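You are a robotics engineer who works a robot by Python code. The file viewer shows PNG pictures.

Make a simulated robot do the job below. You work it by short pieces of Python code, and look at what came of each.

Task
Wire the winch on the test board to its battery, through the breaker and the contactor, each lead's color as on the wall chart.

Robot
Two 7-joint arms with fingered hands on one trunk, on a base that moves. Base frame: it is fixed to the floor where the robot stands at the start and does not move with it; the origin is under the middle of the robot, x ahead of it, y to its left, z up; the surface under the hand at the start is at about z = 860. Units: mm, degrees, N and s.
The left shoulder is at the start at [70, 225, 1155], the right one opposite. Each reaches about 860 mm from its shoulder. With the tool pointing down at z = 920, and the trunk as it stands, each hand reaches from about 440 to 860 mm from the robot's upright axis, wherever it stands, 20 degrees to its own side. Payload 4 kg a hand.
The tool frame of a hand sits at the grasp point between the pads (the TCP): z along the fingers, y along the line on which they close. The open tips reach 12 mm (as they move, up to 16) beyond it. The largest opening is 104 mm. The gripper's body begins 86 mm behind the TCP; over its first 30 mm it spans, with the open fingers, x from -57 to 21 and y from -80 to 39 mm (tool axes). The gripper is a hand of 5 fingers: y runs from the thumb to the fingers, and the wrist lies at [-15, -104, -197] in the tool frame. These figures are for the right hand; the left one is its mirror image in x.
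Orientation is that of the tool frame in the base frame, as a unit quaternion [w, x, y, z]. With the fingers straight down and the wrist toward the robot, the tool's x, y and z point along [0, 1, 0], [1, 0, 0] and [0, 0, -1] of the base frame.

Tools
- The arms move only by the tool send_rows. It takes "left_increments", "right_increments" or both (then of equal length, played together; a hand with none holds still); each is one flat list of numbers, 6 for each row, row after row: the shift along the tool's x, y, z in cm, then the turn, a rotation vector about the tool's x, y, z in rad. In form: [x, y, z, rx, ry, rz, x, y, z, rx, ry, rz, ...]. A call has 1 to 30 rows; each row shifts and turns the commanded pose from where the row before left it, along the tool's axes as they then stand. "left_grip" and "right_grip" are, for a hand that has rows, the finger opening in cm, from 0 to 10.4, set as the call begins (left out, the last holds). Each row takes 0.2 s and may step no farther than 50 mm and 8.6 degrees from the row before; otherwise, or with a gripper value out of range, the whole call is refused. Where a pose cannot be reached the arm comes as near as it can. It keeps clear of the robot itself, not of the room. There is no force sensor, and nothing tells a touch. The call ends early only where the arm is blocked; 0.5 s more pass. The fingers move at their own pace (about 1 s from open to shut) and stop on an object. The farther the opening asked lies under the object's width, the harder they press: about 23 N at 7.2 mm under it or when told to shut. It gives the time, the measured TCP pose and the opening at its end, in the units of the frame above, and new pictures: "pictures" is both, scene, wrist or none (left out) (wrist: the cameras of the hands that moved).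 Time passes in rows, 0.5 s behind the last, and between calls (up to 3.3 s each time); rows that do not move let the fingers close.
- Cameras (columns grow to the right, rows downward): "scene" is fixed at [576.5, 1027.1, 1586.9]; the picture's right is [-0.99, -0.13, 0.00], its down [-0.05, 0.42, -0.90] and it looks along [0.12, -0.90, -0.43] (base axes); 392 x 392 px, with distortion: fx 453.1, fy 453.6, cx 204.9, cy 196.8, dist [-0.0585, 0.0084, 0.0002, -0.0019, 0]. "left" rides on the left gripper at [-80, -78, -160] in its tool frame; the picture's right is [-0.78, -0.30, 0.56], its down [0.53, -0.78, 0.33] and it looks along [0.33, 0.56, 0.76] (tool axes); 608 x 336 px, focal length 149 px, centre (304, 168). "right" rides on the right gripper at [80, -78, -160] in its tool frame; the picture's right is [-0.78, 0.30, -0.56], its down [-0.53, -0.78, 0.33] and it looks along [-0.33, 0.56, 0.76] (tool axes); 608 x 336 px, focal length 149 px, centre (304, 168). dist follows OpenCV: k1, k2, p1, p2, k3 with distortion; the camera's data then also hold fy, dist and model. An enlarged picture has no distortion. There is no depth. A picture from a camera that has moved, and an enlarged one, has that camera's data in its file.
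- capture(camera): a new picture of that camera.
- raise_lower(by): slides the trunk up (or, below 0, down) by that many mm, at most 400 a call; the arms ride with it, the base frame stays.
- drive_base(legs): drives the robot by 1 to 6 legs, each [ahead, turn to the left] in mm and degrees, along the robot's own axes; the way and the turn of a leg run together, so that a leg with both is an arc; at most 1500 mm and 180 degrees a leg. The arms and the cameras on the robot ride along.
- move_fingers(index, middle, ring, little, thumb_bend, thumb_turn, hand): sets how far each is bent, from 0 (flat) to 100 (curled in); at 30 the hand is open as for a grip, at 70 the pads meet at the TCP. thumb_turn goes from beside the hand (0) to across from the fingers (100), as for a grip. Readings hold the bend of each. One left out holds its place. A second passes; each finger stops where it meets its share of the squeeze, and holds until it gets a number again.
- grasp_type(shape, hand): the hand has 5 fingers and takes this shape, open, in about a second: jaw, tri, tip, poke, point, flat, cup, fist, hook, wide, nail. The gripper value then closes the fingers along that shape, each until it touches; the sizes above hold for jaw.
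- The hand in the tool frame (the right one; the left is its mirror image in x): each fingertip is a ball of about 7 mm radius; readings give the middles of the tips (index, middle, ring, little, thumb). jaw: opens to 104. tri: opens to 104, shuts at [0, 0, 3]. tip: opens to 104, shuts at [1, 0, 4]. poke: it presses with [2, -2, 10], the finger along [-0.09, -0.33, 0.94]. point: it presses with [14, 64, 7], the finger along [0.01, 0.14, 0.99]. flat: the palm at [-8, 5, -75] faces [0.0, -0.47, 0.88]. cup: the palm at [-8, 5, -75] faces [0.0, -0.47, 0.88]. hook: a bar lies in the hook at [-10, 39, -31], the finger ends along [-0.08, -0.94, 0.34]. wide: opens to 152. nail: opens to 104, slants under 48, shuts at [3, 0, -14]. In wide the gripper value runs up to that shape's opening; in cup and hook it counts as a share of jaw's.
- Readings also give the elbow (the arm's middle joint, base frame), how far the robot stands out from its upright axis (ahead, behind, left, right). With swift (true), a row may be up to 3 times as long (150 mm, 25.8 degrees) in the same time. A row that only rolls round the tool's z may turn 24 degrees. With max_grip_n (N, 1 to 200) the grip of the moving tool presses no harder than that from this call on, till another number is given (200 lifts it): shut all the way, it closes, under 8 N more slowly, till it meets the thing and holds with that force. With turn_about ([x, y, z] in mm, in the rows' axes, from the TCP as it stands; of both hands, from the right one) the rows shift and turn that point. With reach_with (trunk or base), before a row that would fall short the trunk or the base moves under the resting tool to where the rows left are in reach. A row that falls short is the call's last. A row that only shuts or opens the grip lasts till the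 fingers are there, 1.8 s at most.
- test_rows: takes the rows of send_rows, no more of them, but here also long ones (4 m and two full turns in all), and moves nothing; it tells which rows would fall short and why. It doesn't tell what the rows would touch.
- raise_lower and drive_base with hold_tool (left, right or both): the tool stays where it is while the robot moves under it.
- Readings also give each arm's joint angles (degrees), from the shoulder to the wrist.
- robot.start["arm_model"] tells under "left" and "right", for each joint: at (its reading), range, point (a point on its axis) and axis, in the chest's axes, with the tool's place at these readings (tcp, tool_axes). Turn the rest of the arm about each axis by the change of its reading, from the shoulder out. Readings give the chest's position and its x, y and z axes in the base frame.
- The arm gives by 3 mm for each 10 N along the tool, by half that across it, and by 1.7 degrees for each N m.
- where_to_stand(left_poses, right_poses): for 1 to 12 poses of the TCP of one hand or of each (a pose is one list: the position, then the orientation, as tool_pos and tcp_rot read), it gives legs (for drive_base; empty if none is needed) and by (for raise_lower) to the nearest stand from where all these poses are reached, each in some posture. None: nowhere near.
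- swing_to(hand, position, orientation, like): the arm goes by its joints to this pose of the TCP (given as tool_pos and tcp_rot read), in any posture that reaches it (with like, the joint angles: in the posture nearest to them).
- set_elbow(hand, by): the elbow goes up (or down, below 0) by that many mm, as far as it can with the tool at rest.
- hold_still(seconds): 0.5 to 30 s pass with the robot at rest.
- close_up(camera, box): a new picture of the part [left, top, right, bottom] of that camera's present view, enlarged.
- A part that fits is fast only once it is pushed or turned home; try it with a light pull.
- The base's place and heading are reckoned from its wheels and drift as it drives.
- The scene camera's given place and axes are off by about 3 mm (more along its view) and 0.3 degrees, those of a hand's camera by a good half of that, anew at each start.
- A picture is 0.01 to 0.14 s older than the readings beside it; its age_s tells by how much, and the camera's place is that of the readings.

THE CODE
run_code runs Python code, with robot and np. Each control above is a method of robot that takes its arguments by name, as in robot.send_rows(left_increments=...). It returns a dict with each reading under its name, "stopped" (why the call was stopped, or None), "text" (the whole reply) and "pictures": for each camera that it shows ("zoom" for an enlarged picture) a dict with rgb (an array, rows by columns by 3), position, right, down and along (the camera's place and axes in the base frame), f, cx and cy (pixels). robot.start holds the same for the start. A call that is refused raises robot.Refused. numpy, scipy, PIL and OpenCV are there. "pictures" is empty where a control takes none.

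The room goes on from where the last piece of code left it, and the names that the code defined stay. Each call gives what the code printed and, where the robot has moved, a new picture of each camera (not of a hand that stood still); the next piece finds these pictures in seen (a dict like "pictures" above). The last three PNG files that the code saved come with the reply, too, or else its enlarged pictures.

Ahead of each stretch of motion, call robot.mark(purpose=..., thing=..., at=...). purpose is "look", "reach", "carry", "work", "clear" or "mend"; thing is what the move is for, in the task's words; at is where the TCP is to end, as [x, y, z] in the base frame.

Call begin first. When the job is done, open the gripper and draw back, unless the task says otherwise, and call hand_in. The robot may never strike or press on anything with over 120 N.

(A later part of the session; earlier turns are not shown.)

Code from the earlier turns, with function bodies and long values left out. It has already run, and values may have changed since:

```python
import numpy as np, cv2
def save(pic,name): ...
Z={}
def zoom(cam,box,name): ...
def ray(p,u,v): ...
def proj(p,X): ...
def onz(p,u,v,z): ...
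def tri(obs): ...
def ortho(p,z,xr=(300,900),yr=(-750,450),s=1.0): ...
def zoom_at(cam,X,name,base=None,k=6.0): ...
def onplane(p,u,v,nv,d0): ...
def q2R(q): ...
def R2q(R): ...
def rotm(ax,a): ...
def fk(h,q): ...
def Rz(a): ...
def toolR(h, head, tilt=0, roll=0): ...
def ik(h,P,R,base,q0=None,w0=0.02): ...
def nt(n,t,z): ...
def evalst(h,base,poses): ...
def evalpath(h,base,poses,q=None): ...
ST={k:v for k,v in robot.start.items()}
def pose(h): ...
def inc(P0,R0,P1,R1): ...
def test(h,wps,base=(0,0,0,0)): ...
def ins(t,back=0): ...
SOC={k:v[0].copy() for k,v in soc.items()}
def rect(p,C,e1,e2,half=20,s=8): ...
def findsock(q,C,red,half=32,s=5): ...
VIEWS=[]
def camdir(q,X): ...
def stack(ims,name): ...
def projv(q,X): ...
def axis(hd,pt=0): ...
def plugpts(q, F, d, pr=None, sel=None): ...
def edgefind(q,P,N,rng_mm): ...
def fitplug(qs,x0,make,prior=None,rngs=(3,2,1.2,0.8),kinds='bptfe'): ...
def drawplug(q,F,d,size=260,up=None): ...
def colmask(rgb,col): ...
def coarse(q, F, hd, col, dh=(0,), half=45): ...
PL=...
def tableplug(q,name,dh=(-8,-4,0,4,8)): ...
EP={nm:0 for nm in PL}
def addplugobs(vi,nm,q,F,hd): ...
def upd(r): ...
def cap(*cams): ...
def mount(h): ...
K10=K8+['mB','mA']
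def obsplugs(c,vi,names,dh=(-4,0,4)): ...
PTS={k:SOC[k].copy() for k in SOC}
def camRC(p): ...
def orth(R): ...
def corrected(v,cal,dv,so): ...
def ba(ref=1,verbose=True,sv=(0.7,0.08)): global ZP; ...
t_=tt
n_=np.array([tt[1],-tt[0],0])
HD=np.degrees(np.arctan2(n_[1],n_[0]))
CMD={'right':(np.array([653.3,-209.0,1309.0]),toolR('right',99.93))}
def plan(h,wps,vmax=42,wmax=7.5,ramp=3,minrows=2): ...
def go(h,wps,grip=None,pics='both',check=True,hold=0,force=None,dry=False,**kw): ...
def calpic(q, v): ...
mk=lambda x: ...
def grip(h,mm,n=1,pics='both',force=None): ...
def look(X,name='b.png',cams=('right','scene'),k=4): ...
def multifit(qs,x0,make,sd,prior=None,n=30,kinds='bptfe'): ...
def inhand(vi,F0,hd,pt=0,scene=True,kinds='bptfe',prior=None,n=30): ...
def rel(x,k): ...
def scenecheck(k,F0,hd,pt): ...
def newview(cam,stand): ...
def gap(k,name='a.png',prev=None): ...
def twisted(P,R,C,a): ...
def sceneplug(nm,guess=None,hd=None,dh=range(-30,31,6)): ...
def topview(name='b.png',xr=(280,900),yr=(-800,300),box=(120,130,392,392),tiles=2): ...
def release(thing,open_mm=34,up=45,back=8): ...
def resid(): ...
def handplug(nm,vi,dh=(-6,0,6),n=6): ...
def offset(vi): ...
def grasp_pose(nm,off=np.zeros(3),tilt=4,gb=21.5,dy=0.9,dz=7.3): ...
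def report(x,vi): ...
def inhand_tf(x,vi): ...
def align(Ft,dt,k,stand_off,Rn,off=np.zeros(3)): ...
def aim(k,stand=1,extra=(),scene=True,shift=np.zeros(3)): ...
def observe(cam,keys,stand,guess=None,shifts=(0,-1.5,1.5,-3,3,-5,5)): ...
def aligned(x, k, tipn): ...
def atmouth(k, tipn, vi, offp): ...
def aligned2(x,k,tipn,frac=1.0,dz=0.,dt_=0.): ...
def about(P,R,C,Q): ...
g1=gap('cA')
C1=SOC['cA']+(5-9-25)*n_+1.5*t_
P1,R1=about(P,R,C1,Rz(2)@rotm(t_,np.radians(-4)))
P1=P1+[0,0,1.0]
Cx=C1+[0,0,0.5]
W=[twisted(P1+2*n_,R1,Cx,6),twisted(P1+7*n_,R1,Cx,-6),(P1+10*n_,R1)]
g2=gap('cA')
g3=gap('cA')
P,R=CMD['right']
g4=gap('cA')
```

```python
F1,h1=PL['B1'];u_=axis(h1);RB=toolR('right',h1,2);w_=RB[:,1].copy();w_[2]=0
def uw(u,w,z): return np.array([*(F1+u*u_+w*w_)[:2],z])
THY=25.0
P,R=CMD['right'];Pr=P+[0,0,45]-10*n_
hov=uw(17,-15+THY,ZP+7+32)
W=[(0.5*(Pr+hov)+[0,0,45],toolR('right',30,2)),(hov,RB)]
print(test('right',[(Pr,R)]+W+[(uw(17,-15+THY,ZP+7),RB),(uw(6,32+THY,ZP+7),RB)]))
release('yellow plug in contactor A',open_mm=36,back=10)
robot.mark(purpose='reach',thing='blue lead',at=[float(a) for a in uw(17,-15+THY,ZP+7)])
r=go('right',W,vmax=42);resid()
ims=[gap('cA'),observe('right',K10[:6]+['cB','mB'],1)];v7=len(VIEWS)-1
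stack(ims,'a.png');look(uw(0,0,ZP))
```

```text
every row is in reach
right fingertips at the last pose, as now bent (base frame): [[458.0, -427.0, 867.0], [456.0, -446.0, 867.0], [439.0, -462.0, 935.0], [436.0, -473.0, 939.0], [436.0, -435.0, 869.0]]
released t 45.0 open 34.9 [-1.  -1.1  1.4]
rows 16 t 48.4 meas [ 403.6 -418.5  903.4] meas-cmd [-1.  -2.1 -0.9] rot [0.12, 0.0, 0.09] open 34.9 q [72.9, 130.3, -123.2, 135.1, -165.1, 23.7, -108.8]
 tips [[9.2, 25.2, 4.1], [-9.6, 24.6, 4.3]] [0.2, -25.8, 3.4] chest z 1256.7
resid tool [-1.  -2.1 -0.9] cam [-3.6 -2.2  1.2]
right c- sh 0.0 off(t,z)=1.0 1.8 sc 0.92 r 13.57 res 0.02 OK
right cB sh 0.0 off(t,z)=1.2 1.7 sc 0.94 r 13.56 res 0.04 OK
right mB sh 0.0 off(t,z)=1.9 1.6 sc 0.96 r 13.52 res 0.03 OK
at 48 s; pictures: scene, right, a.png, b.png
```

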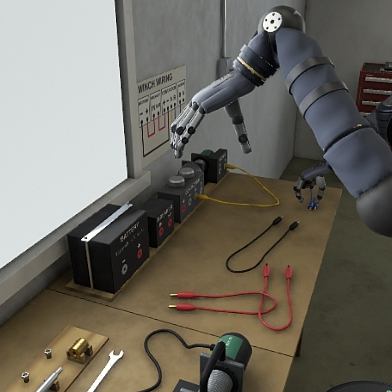

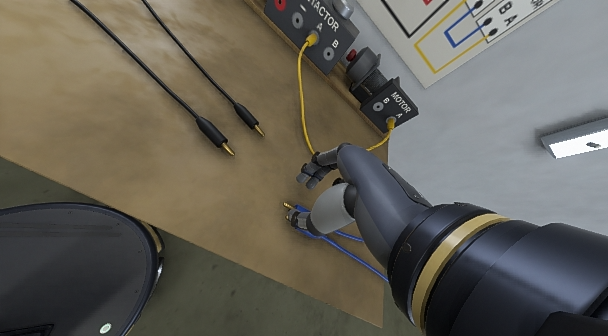

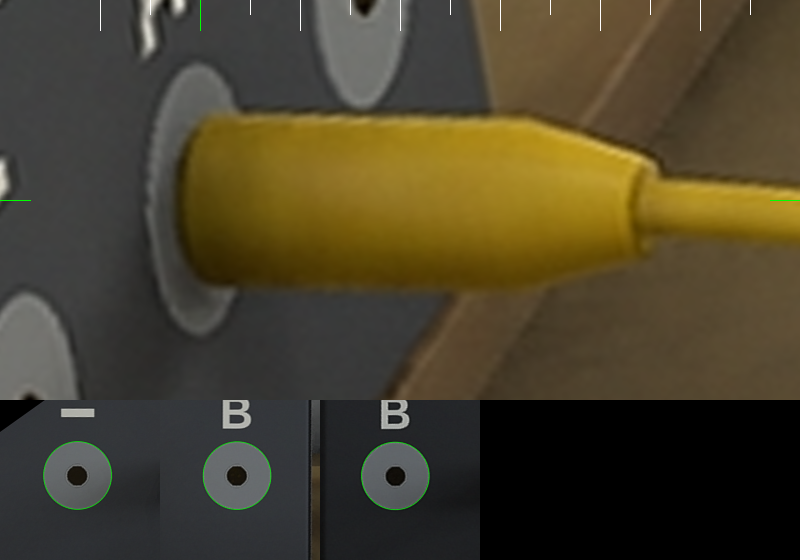

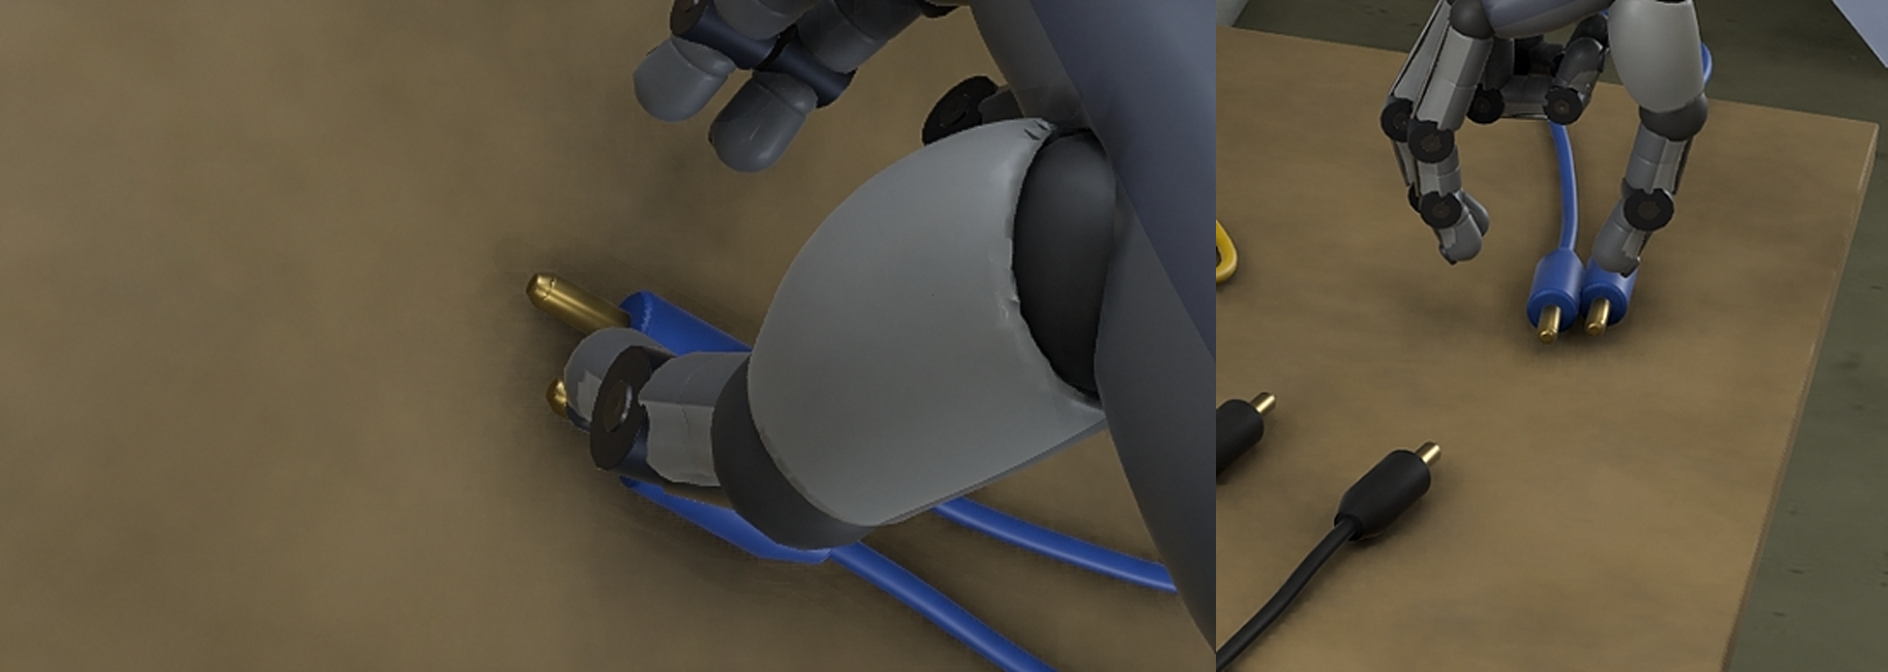

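```python
for nm in['K1','K2','R1a','R1b','R2a','R2b']: PL[nm]=(PTS[nm+'#0']+15*axis(PL[nm][1]),PL[nm][1])
im=obsplugs('right',v7,['K1','K2'])
ba(sv=(1.0,0.08));off=offset(v7);print('offset',off)
q=calpic(Z['look_right'],VIEWS[v7]);qs=calpic(Z['look_scene'],VIEWS[2])
for nm,(a,b),(c,d) in[('B1',(531,283),(1548-1216,337)),('B2',(548,393),(1594-1216,328))]:
    X,e=tri([(q,a/2,b/2),(qs,c*392/672,d*392/672)]);print(nm,'tip',X,np.round(e,1),'u,w',(X-F1)@u_,(X-F1)@w_)
P,R=CMD['right'];Pci=P-off;th=Pci+R@np.array(ST['right_fingertips'][4]);print('thumb u,w',(th-F1)@u_,(th-F1)@w_,th[2], projv(qs,th[None])*672/392+[1216,0], projv(q,th[None])*2)
stack([im],'a.png')
```

```text
right K1 [ 502.  -336.   865.3] -117.6 sc 0.76 med 0.06 inl 0.81 False
right K2 [ 448.8 -307.8  865.2] -117.7 sc 0.80 med 0.10 inl 0.84 True
rms 0.11 worst [(2, 'R1a#0', np.float64(0.46)), (3, 'K2#0', np.float64(0.35)), (3, 'Y2#0', np.float64(0.27)), (2, 'K2#0', np.float64(0.26))]
right [-1.42 -1.23 -2.16 -0.06 -0.02  0.12] +- [0.98 0.81 1.27 0.07 0.06 0.08]
left [ 0.47  0.2  -2.05  0.1  -0.04  0.19] +- [1.36 1.34 1.47 0.12 0.09 0.1 ]
scene [ 1.89  5.8   1.1  -0.1  -0.16 -0.16] +- [2.07 1.63 2.34 0.03 0.08 0.07]
stands {0: array([-2.23,  0.96,  0.16])}
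view 9 right [ 0.16 -0.13  0.14 -0.03  0.    0.11]
view 10 right [-0.02  1.92 -0.15 -0.02  0.06 -0.05]
view 11 right [-0.92 -1.14 -0.54  0.01 -0.02  0.01]
view 12 right [-0.39  0.77 -0.04 -0.11  0.02  0.03]
plug axis z 865.5 socket z 913.0 sd [0.71 0.7  1.68]
offset [ 2.6 -0.  -2.1]
B1 tip [ 395.1 -410.6  865.5] [0.4 0.4] u,w 21.03198660389613 -0.35044209314159586
B2 tip [ 378.  -418.9  865.5] [0.4 0.4] u,w 9.961765098525662 -15.746576987975459
thumb u,w 16.89894720814674 -18.326985577393426 903.0164759358433 [[1612.5  240.7]] [[612.  363.2]]
at 48 s; pictures: a.png
```

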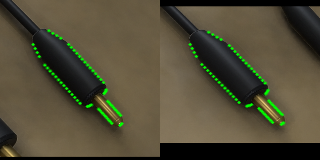

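```python
def thumbat(u,w,dz): return uw(u,w+25.8,ZP+dz)+off
robot.mark(purpose='mend',thing='part the blue plugs',at=[float(a) for a in thumbat(9,33,7.5)])
W=[(thumbat(20.5,-16,20),RB),(thumbat(20.5,-16,7.8),RB)]
r=go('right',W,vmax=14,ramp=1.2,pics=None)
W=[(thumbat(17,-9.5,7.6),RB),(thumbat(12,5,7.6),RB),(thumbat(9,33,7.6),RB),(thumbat(9,29,20),RB),(thumbat(-14,12,36),toolR('right',h1-10,2))]
r=go('right',W,vmax=11,ramp=1.5)
look(uw(-10,25,ZP))
```

```text
rows 4 t 49.6 meas [ 405.9 -415.1  873.1] meas-cmd [-1.6 -2.2  1.9] rot [0.26, -0.17, 0.02] open 34.9 q [85.2, 130.2, -134.1, 131.7, -164.9, 26.2, -115.0]
 tips [[9.2, 25.2, 4.1], [-9.6, 24.6, 4.3]] [0.2, -25.8, 3.4] chest z 1256.7
rows 11 t 52.2 meas [ 428.  -452.4  899. ] meas-cmd [-1.1 -0.6 -0.4] rot [-0.4, -0.24, 0.04] open 34.5 q [88.3, 131.9, -126.1, 130.8, -151.1, 34.3, -119.7]
 tips [[9.2, 25.2, 4.1], [-8.6, 24.8, 4.0]] [0.2, -25.8, 3.4] chest z 1255.4
at 52 s; pictures: scene, right, b.png
```

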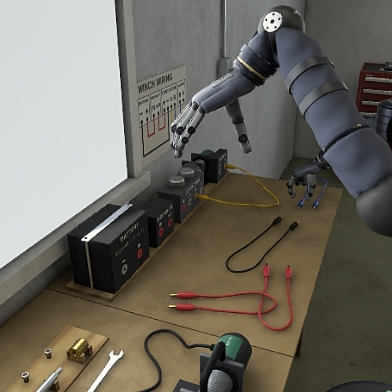

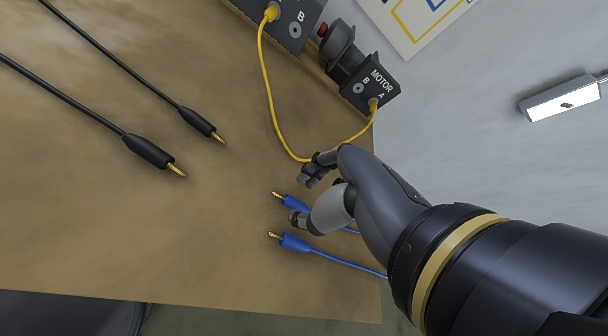

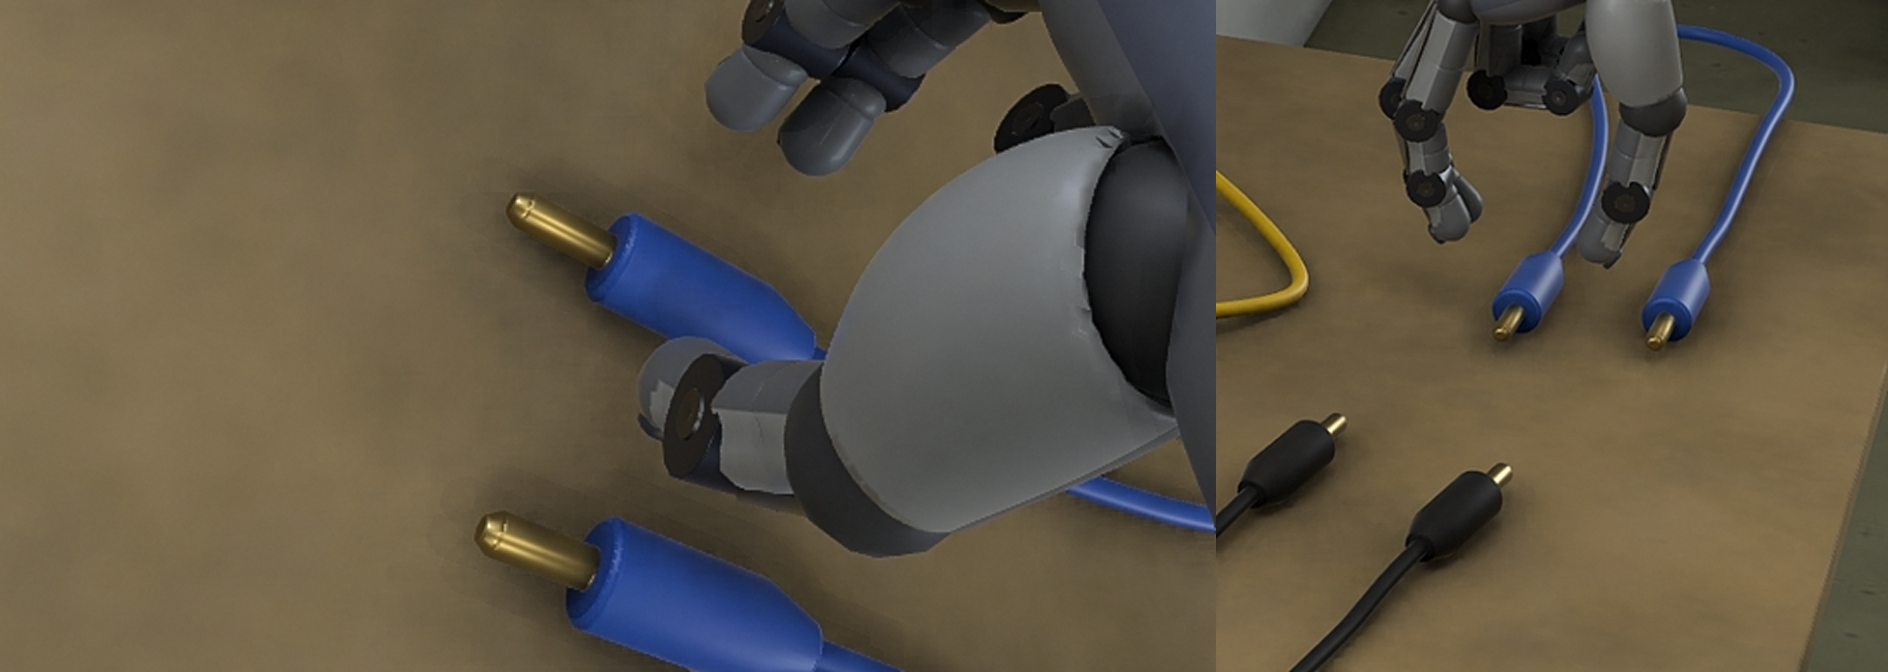

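```python
def hover_obs(nm,keys,stand=1,others=()):
    ims=[observe('right',keys,stand)];vi=len(VIEWS)-1
    if others: ims.append(obsplugs('right',vi,others))
    ba(sv=(1.0,0.08),verbose=False)
    row=[handplug(nm,vi,dh=(-12,-6,0,6,12))];keep=PL[nm]
    try: row.append(sceneplug(nm,dh=(0,)))
    except Exception as e: print(e)
    PL[nm]=keep;ims.append(np.hstack(row));stack(ims,'a.png');off=offset(vi);print('offset',off,'ZP',ZP);return vi,off
PL['B1']=(uw(0,36,ZP),68);PL['B2']=(uw(0,-18,ZP),70)
v8,off=hover_obs('B1',['cB','mB'],others=['K1','K2'])
handplug('B2',v8)
```

```text
right cB sh 0.0 off(t,z)=-1.2 -0.3 sc 0.94 r 13.54 res 0.04 OK
right mB sh 0.0 off(t,z)=-0.8 -0.3 sc 0.95 r 13.57 res 0.03 OK
right K1 [ 500.9 -336.8  865.3] -117.9 sc 0.83 med 0.08 inl 0.87 True
right K2 [ 448.2 -308.6  865.2] -117.9 sc 0.82 med 0.09 inl 0.75 True
hand B1 [ 429.1 -441.4  865.7] hd 71.4 coarse 0.88 score 0.77
B1 [ 428.7 -441.4  865.7] hd 70.8 coarse 0.66 score 0.73
offset [ 0.9 -2.6 -1.2] ZP 865.6985740644084
hand B2 [ 377.2 -441.7  865.7] hd 72.9 coarse 0.92 score 0.94
at 52 s; pictures: a.png
```

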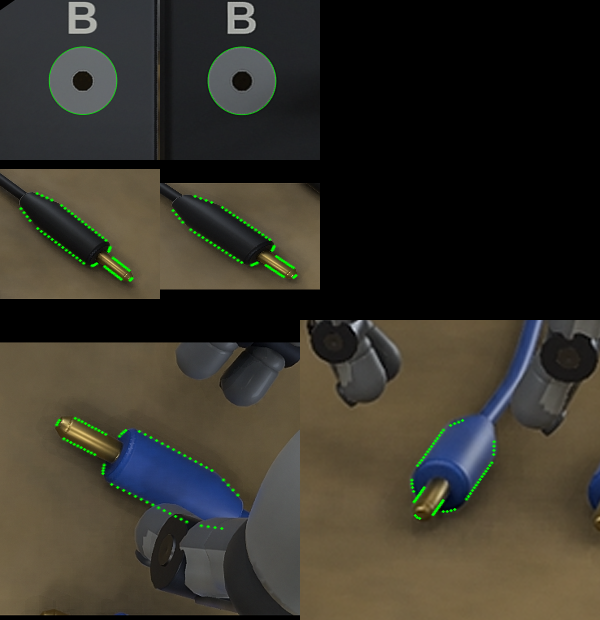

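```python
G,RG=grasp_pose('B1',off,tilt=1.5,gb=19.5,dy=0.5,dz=5.2);print(G)
robot.mark(purpose='reach',thing='blue lead',at=[float(a) for a in G])
r=go('right',[(G+[0,0,16],RG),(G,RG)],vmax=14,ramp=1.5,pics=None)
r=grip('right',0,force=10)
def held(nm,keys,stand=1):
    ims=[observe('right',keys,stand)];vi=len(VIEWS)-1;ba(sv=(1.0,0.08),verbose=False)
    x,im=inhand(vi,PL[nm][0]+[0,0,0.5],PL[nm][1],1,n=16);report(x,vi);ims.append(im);stack(ims,'a.png');EP[nm]+=1;return x,vi
x,v9=held('B1',['cB','mB'])
```

```text
[ 423.3 -462.3  869.7]
rows 4 t 53.4 meas [ 423.5 -463.2  872.7] meas-cmd [ 0.2 -0.9  3. ] rot [-0.01, 0.08, 0.04] open 34.5 q [91.2, 131.4, -131.7, 125.9, -153.3, 30.1, -121.4]
 tips [[9.2, 25.2, 4.1], [-8.2, 25.3, 3.7]] [0.2, -25.8, 3.4] chest z 1257.6
t 54.1 meas-cmd [-0.2 -1.4  3.5] open 23.0 tips [[9.4, 16.1, 4.3], [-8.5, 17.9, 3.2]] [0.8, -23.0, 2.8] [63.0, 62.0, 95.0, 96.0, 60.0, 100.0]
right cB sh 0.0 off(t,z)=-0.1 1.6 sc 0.88 r 13.56 res 0.03 OK
right mB sh 0.0 off(t,z)=0.2 1.7 sc 0.96 r 13.56 res 0.04 OK
plug F [ 421.7 -443.1  865.2] hd 77.0 pitch 2.8 med 0.15 score 0.59
front in camera-implied tool [16.  -6.2  9.5] yaw in tool -5.6, pitch rel tool 1.4 offset [ 0.8 -1.9 -4.6]
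at 55 s; pictures: scene, right, a.png
```

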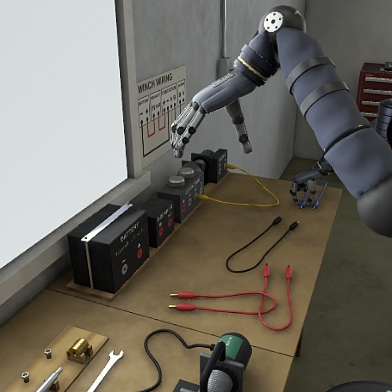

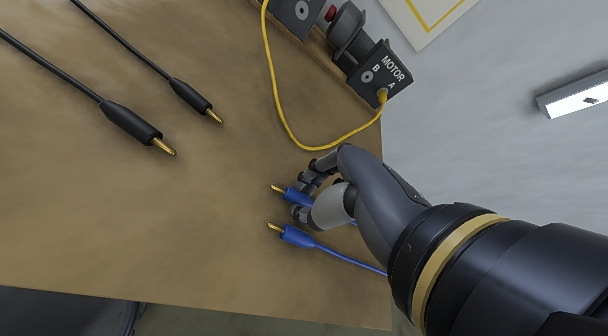

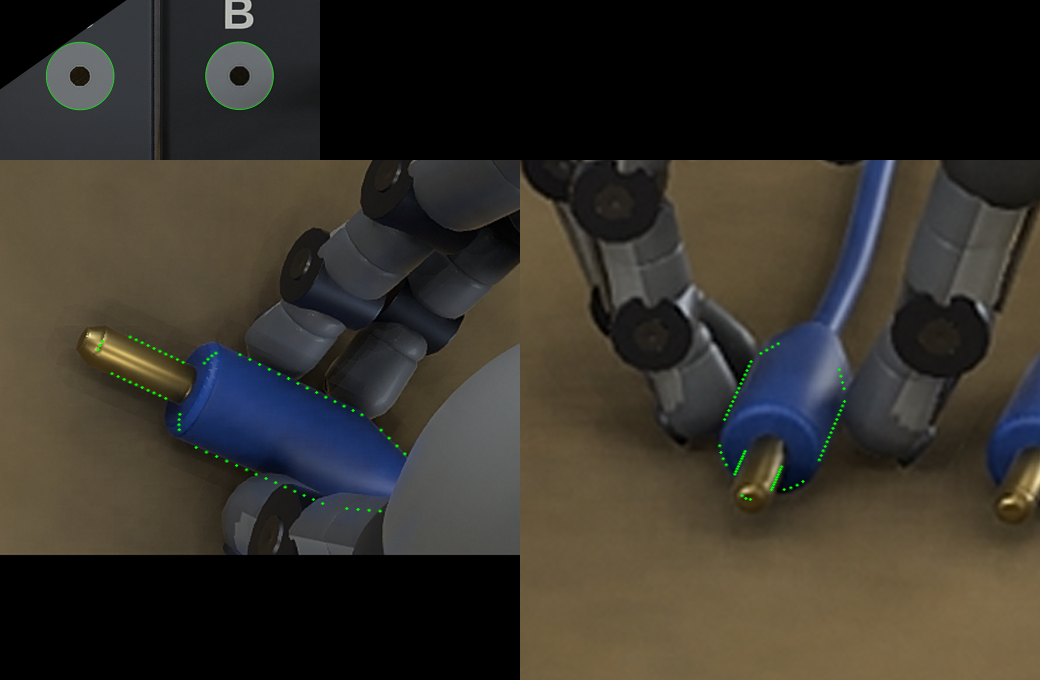

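```python
P,R=CMD['right']
r=go('right',[(P+[0,0,2.6],R)],vmax=3,ramp=1,hold=3,grip=0)
PL['B1']=(np.array([424,-441,ZP]),74)
x,v9=held('B1',['cB','mB'])
```

```text
rows 5 t 55.9 meas [ 423.5 -464.1  873. ] meas-cmd [ 0.2 -1.8  0.7] rot [0.15, 0.06, -0.05] open 10.8 q [91.1, 131.5, -131.7, 126.1, -153.3, 30.2, -121.4]
 tips [[8.4, 8.5, 4.4], [-8.6, 11.2, 3.2]] [-0.7, -16.1, 2.9] chest z 1254.9
right cB sh 0.0 off(t,z)=-0.1 1.4 sc 0.88 r 13.56 res 0.04 OK
right mB sh 0.0 off(t,z)=0.2 1.4 sc 0.95 r 13.56 res 0.03 OK
plug F [ 422.7 -440.3  867.5] hd 78.7 pitch 4.7 med 0.15 score 0.67
front in camera-implied tool [19.2 -6.6  7.2] yaw in tool -7.2, pitch rel tool 3.2 offset [ 0.5 -1.5 -1.8]
at 56 s; pictures: scene, a.png
```

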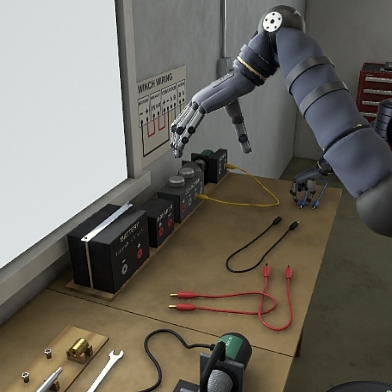

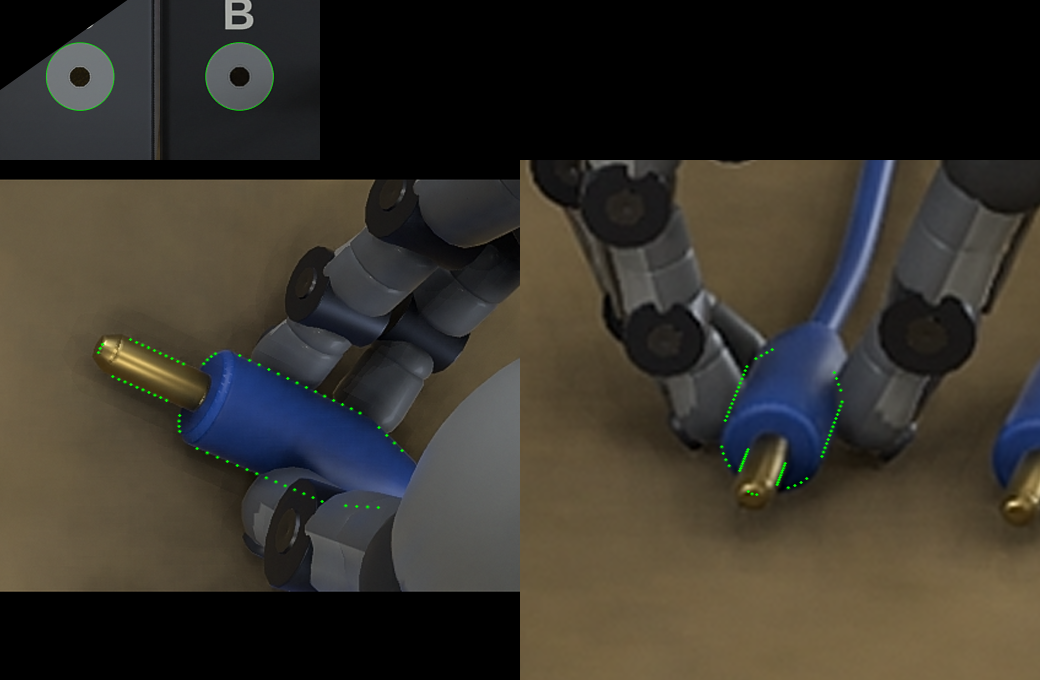

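```python
Ft,dt=inhand_tf(x,v9)
pre,RI=align(Ft,dt,'mB',64,toolR('right',HD,3),off=np.array([-0.5,2.5,-1]))
P,R=CMD['right'];print(P,pre)
W=[(P+[10,0,42],toolR('right',68,1.5)),(np.array([545,-525,952.]),toolR('right',30,1)),(pre-14*n_+[0,0,10],RI),(pre,RI)]
robot.mark(purpose='carry',thing='blue lead to motor B',at=[float(a) for a in pre+84*n_])
r=go('right',W,vmax=32,wmax=7.5);resid()
x,v10=aim('mB');topview()
```

```text
[ 423.3 -462.3  872.3] [ 630.4 -587.7  920.5]
rows 17 t 59.6 meas [ 629.8 -589.2  920. ] meas-cmd [-0.6 -1.5 -0.5] rot [0.02, 0.01, -0.15] open 10.6 q [92.4, 73.4, -120.1, 69.9, -111.2, 85.7, -57.2]
 tips [[8.4, 8.5, 4.4], [-9.1, 11.1, 4.2]] [-0.7, -16.1, 2.9] chest z 1254.3
resid tool [-0.6 -1.5 -0.5] cam [-2.2 -2.5  1.5]
plug F [ 650.5 -594.5  913.7] hd -15.0 pitch -2.7 med 0.10 score 0.69
front in camera-implied tool [20.3 -5.3  8.3] yaw in tool -6.3, pitch rel tool 0.5 offset [ 0.2  4.5 -2.6]
tip rel socket n,t,z: -63.3 -3.8 -0.5   yaw -0.9 pitch -2.7
at 60 s; pictures: scene, right, a.png, b.png
```

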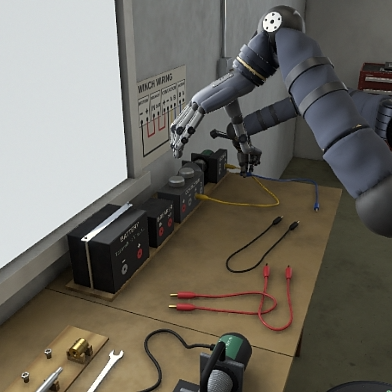

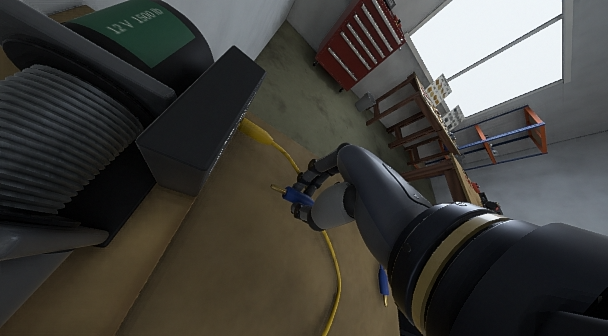

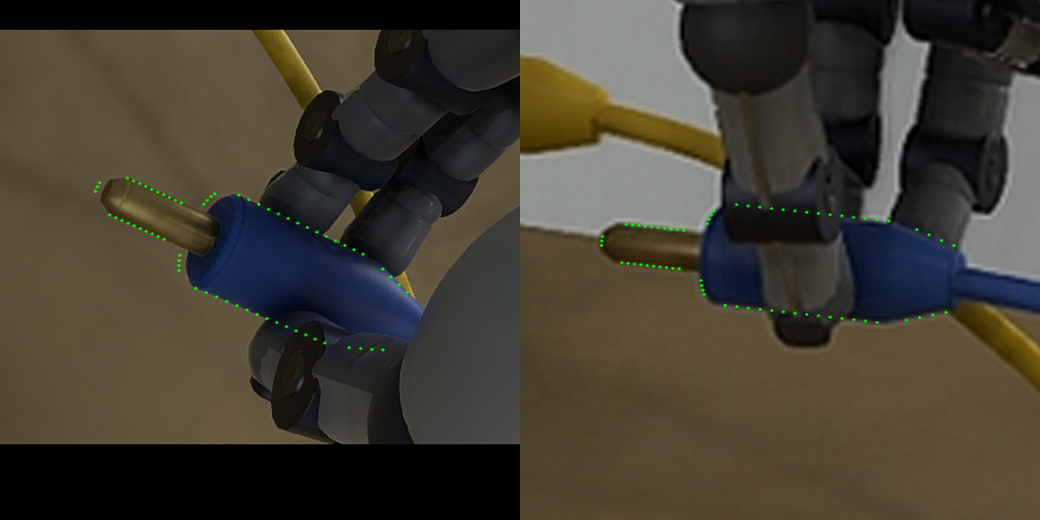

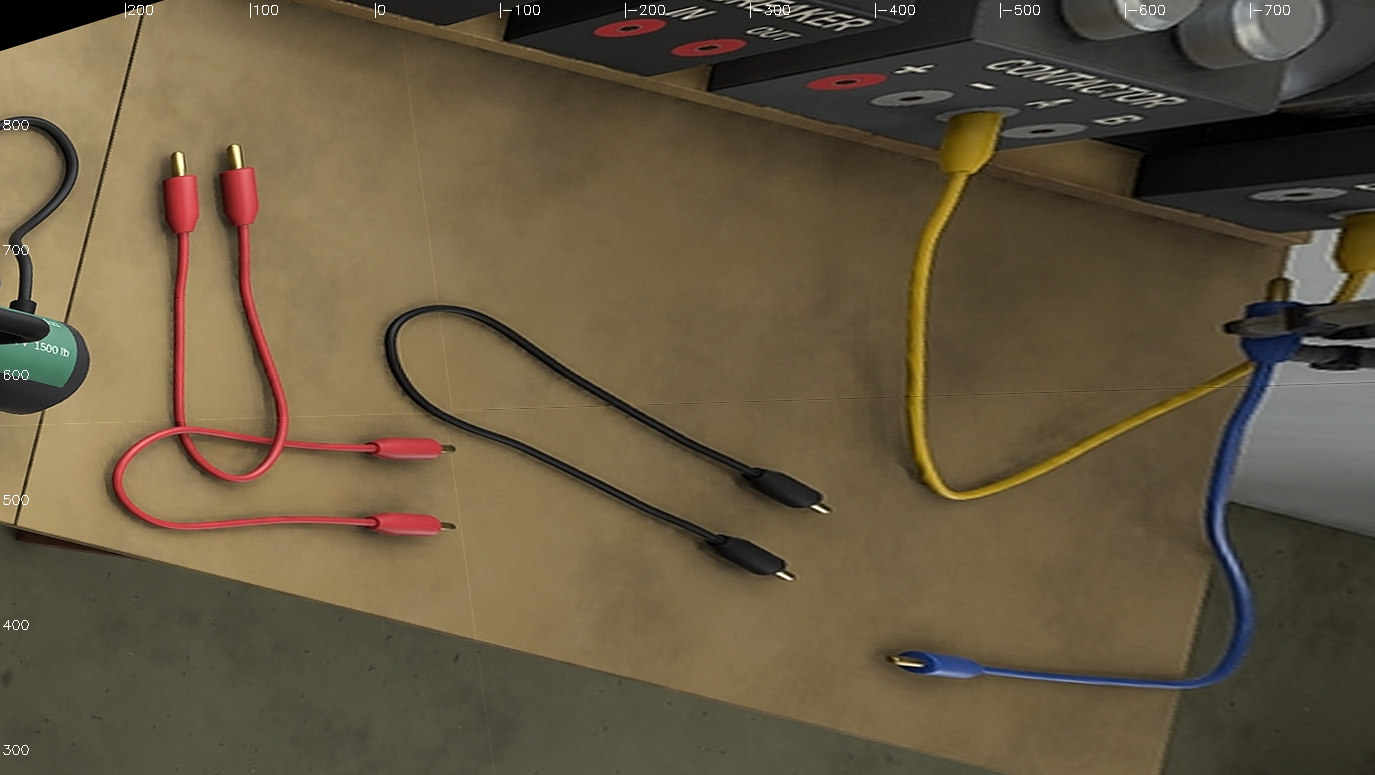

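```python
def seatedobs(vi,k):
    v=VIEWS[vi];F=SOC[k]-0.4*n_-[0,0,0.1];q=calpic(zoom_at('right',F-20*n_,'so'),v)
    mk=lambda y:(F+y[0]*n_+y[1]*t_,axis(HD+y[2],1.0))
    y,med,sc=multifit([q],[0,0,0],mk,[1.5,1.5,1],prior=lambda y:np.array([y[2]/1.5*0.15]),n=10,kinds='bt')
    Fh,d=mk(y);print('seated',k,'seen shifted n,t,yaw',y,'score %.2f'%sc)
    return y,drawplug(q,Fh,d,520)
def shiftview(vi,dW):
    v=VIEWS[vi];v['dv'][:3]+=v['RC'][0].T@dW
y,im1=seatedobs(v10,'mA')
shiftview(v10,-(y[0]*n_+y[1]*t_))
x,im=inhand(v10,x[:3],x[3],x[4],n=12);report(x,v10);rel(x,'mB');stack([np.hstack([im1,im])],'a.png')
```

```text
seated mA seen shifted n,t,yaw [ 0.6 -0.7  0.3] score 0.57
plug F [ 650.6 -593.6  914.1] hd -15.1 pitch -2.7 med 0.08 score 0.69
front in camera-implied tool [20.7 -5.5  7.9] yaw in tool -6.2, pitch rel tool 0.5 offset [ 0.6  3.6 -2.6]
tip rel socket n,t,z: -63.4 -3.0 -0.1   yaw -1.0 pitch -2.7
at 60 s; pictures: a.png
```

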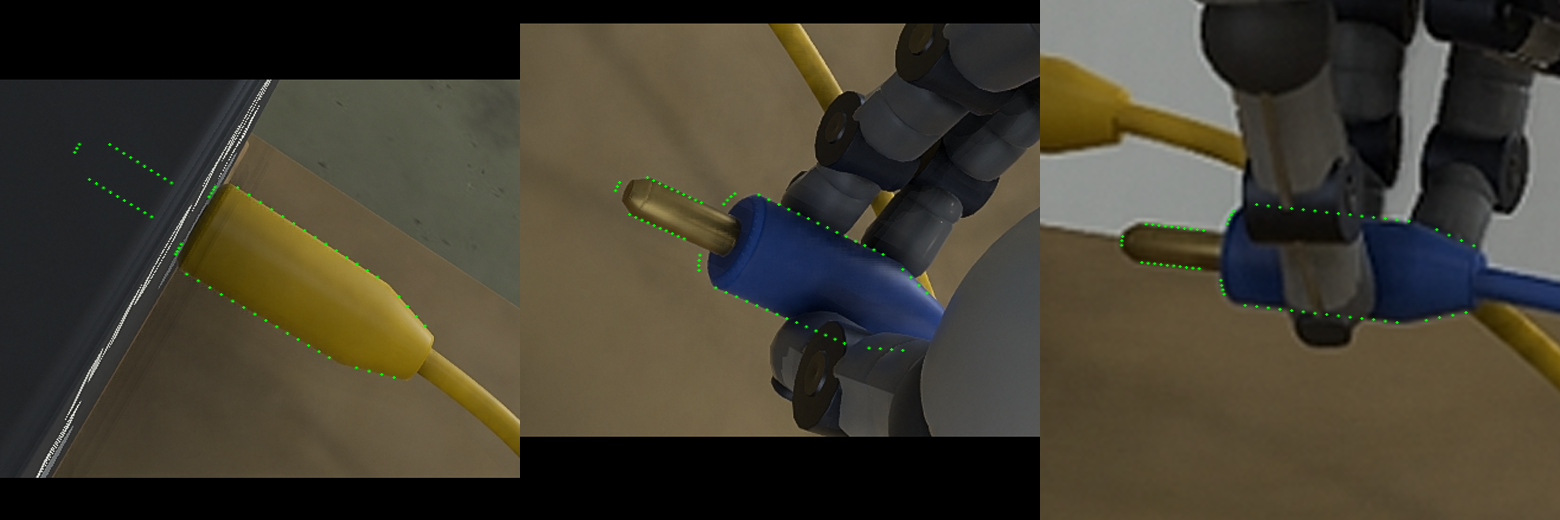

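```python
def tomouth(x,k,tipn=-4.5):
    global XM
    A1=aligned2(x,k,tipn-16);A2=aligned2(x,k,tipn)
    r=go('right',[A1,A2],vmax=20,wmax=5,ramp=1.6);resid()
    y,im=scenecheck(k,SOC[k]+(tipn-20)*n_,HD,0);stack([im],'a.png');return y
y=tomouth(x,'mB');look(SOC['mB']-25*n_)
```

```text
rows 5 t 61.2 meas [ 687.3 -602.2  918.6] meas-cmd [-0.5 -2.5 -0.1] rot [-0.1, 0.19, 0.01] open 10.5 q [87.4, 63.2, -118.1, 51.9, -107.2, 80.0, -64.1]
 tips [[8.4, 8.5, 4.4], [-9.1, 11.1, 4.2]] [-0.7, -16.1, 2.9] chest z 1254.3
resid tool [-0.5 -2.5 -0.1] cam [-0.2 -2.5 -0.3]
scene: shift along n 0.2, across -0.3 (dir [-0.4, 0.92]), pitch -0.5 score 0.69 | tip rel socket n -4.3 across -0.5
at 61 s; pictures: scene, right, a.png, b.png
```

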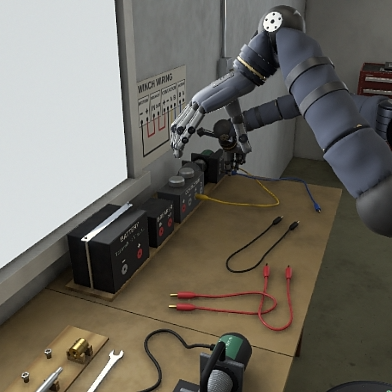

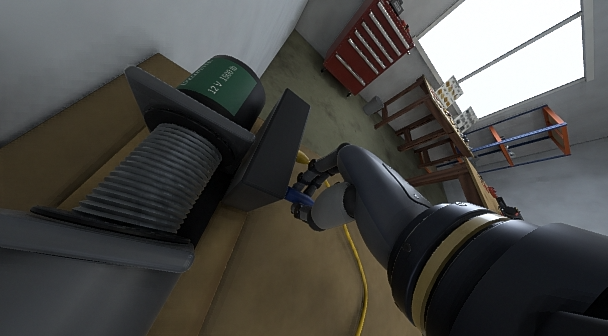

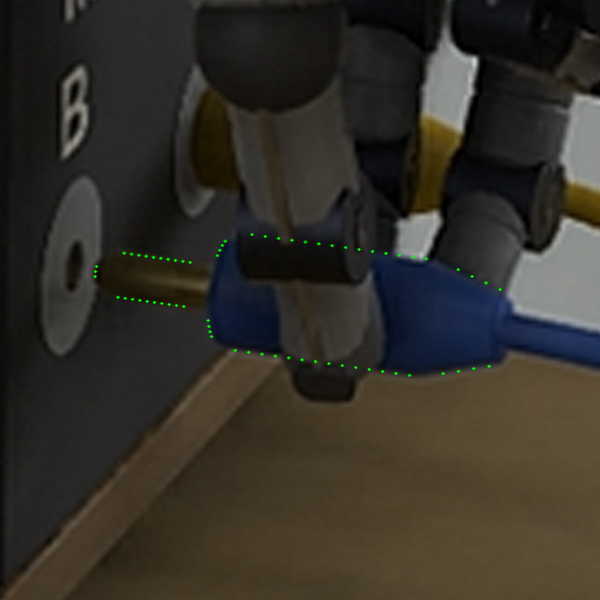

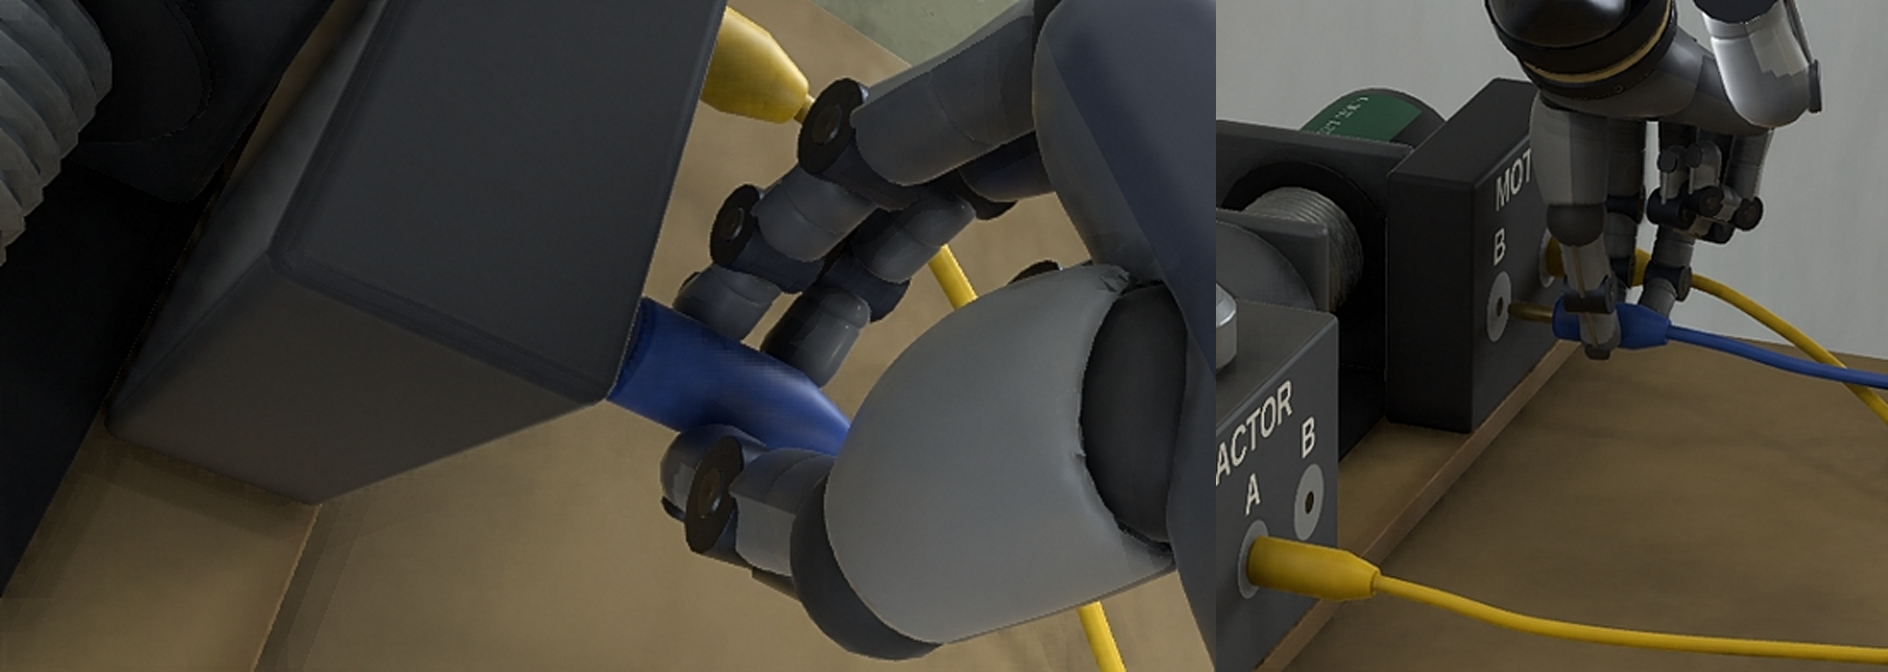

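```python
def enter(k,thing,adv,dz=0.,dt_=0.):
    P,R=CMD['right'];c=np.array([0,0,dz])+dt_*t_
    robot.mark(purpose='work',thing=thing,at=[float(a) for a in P+24*n_])
    go('right',[(P+2.5*n_+c,R),(P+adv*n_+c,R)],vmax=5,ramp=1)
    g=gap(k);stack([g],'a.png');return g
g0=enter('mB','press blue plug into motor B',10.5,dz=0.2)
```

```text
rows 3 t 62.2 meas [ 697.8 -603.4  918.6] meas-cmd [-0.2 -1.1 -0.3] rot [0.05, 0.39, -0.1] open 10.5 q [86.2, 60.7, -117.5, 47.2, -105.9, 79.5, -66.2]
 tips [[8.4, 8.5, 4.4], [-9.1, 11.1, 4.2]] [-0.7, -16.1, 2.9] chest z 1253.8
at 62 s; pictures: scene, right, a.png
```

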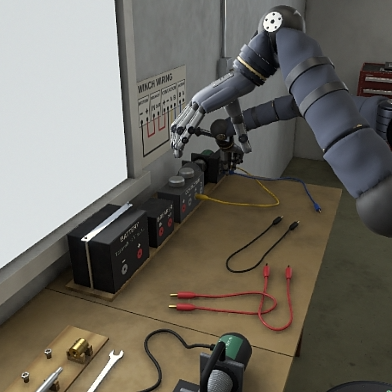

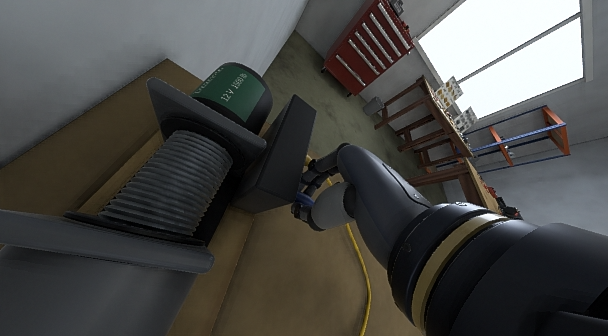

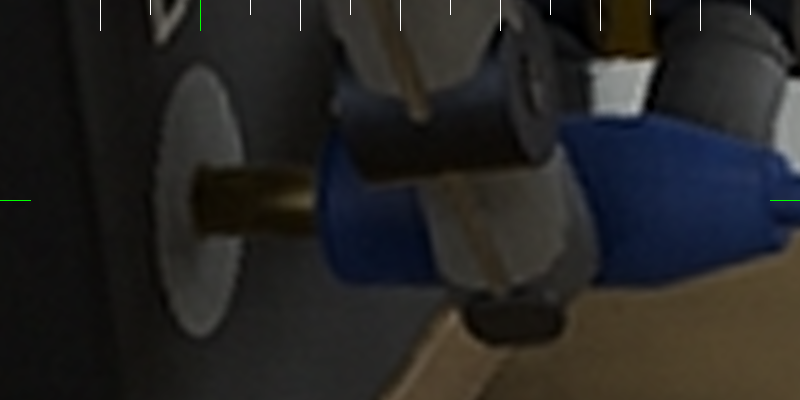

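```python
def home(k,remain,over=7.0,yaw=0.,tilt=0.,dz=0.,dt_=0.,tw=5.5):
    P,R=CMD['right']
    Ft_=Ft.copy();Cg=P+R@(Ft_-dt*Ft_[0]/dt[0]+[0,0,-1.5])   # grip centre on the plug's axis
    Q=Rz(yaw)@rotm(t_,np.radians(-tilt));P1,R1=about(P,R,Cg,Q);c=np.array([0,0,dz])+dt_*t_;P1=P1+c;Cx=Cg+c
    L=remain+over
    W=[(P+0.2*L*n_+c,R),twisted(P1+0.55*L*n_,R1,Cx,tw),twisted(P1+0.88*L*n_,R1,Cx,-tw*0.8),(P1+L*n_,R1)]
    go('right',W,vmax=4.2,wmax=3.6,ramp=1,grip=0,force=200)
    return gap(k)
Ft,dt=inhand_tf(x,v10) if False else (np.array([20.7,-5.5,7.9]),np.array([0.994,-0.108,-0.009]))
g1=home('mB',14,over=7,dz=-0.2);stack([g0,g1],'a.png');look(SOC['mB']-25*n_)
```

```text
rows 8 t 64.2 meas [ 714.3 -608.3  920. ] meas-cmd [-4.  -0.9  1.3] rot [-0.08, 0.3, 0.01] open 7.4 q [83.5, 56.2, -116.3, 37.9, -103.8, 78.0, -70.8]
 tips [[4.7, 9.1, 3.7], [-7.8, 10.1, 2.8]] [-3.1, -15.4, 2.9] chest z 1254.4
at 64 s; pictures: scene, right, a.png, b.png
```

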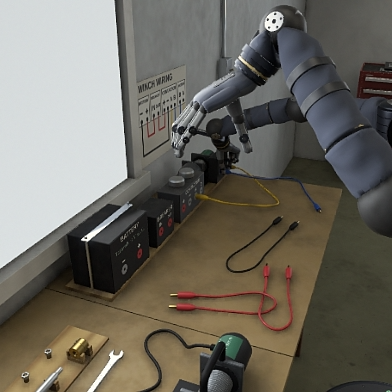

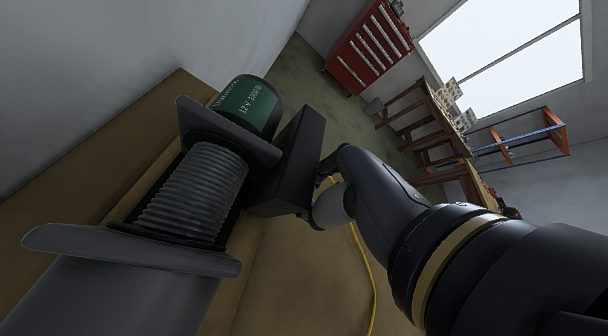

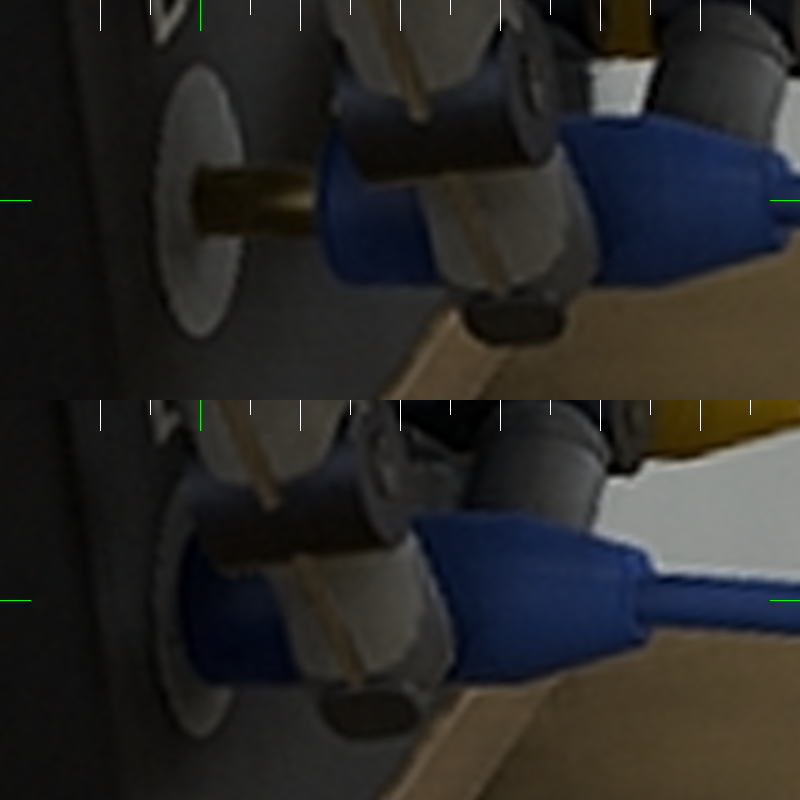

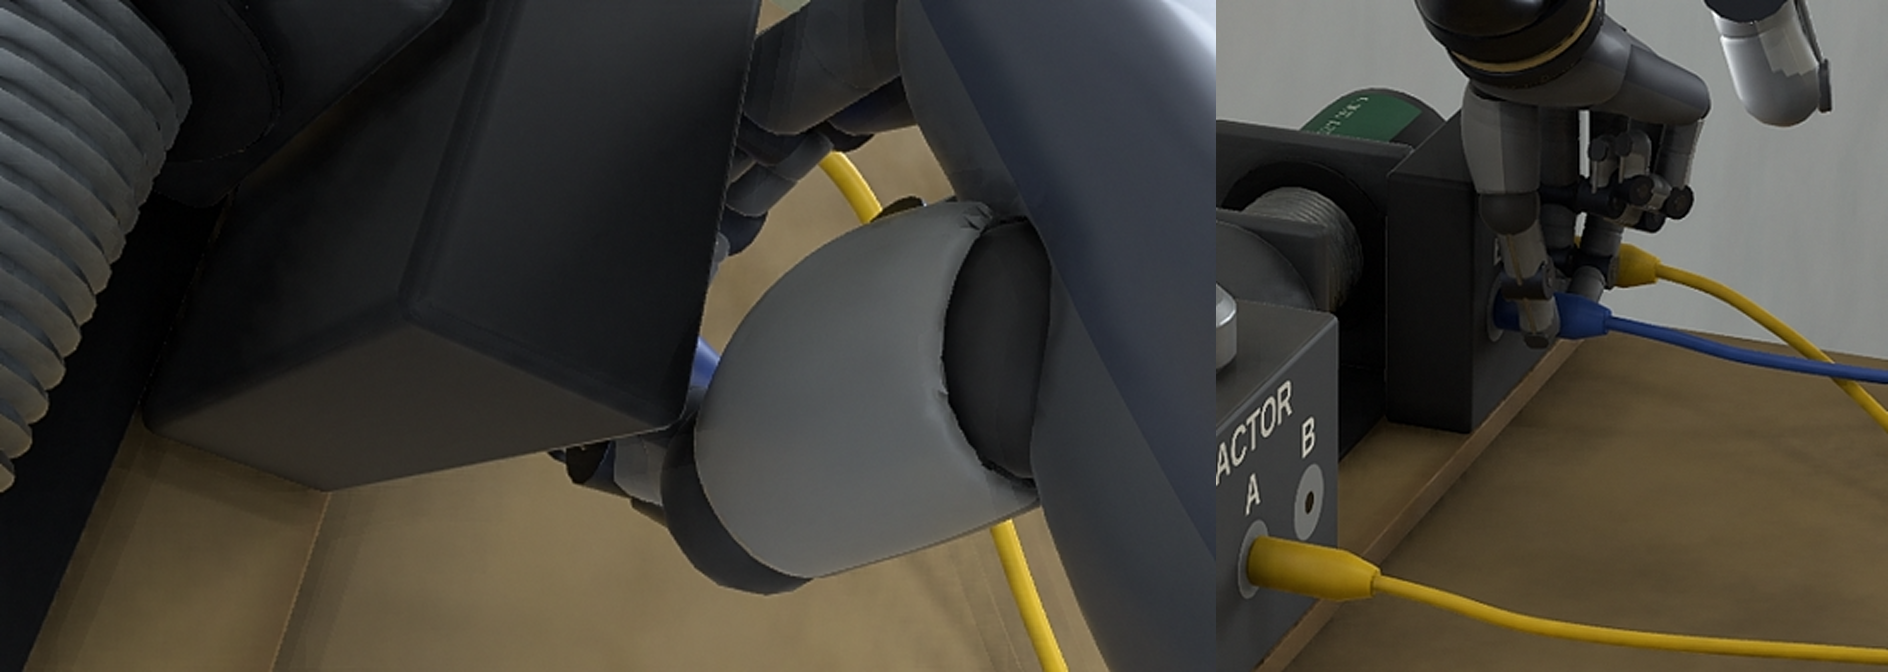

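```python
def pull(k,thing,by=9.0):
    P,R=CMD['right'];robot.mark(purpose='work',thing=thing,at=[float(a) for a in P-by*n_])
    go('right',[(P-by*n_,R)],vmax=4.5,ramp=1);return gap(k)
g2=pull('mB','light pull on blue plug in motor B');stack([g1,g2],'a.png');topview()
```

```text
rows 3 t 65.1 meas [ 711.  -606.   919.1] meas-cmd [ 1.4 -0.8  0.4] rot [-0.06, -0.28, 0.37] open 6.7 q [84.8, 58.2, -116.6, 41.9, -105.0, 78.1, -68.9]
 tips [[5.8, 9.3, 4.1], [-7.8, 10.1, 2.8]] [-1.2, -16.1, 2.9] chest z 1254.3
at 65 s; pictures: scene, a.png, b.png
```

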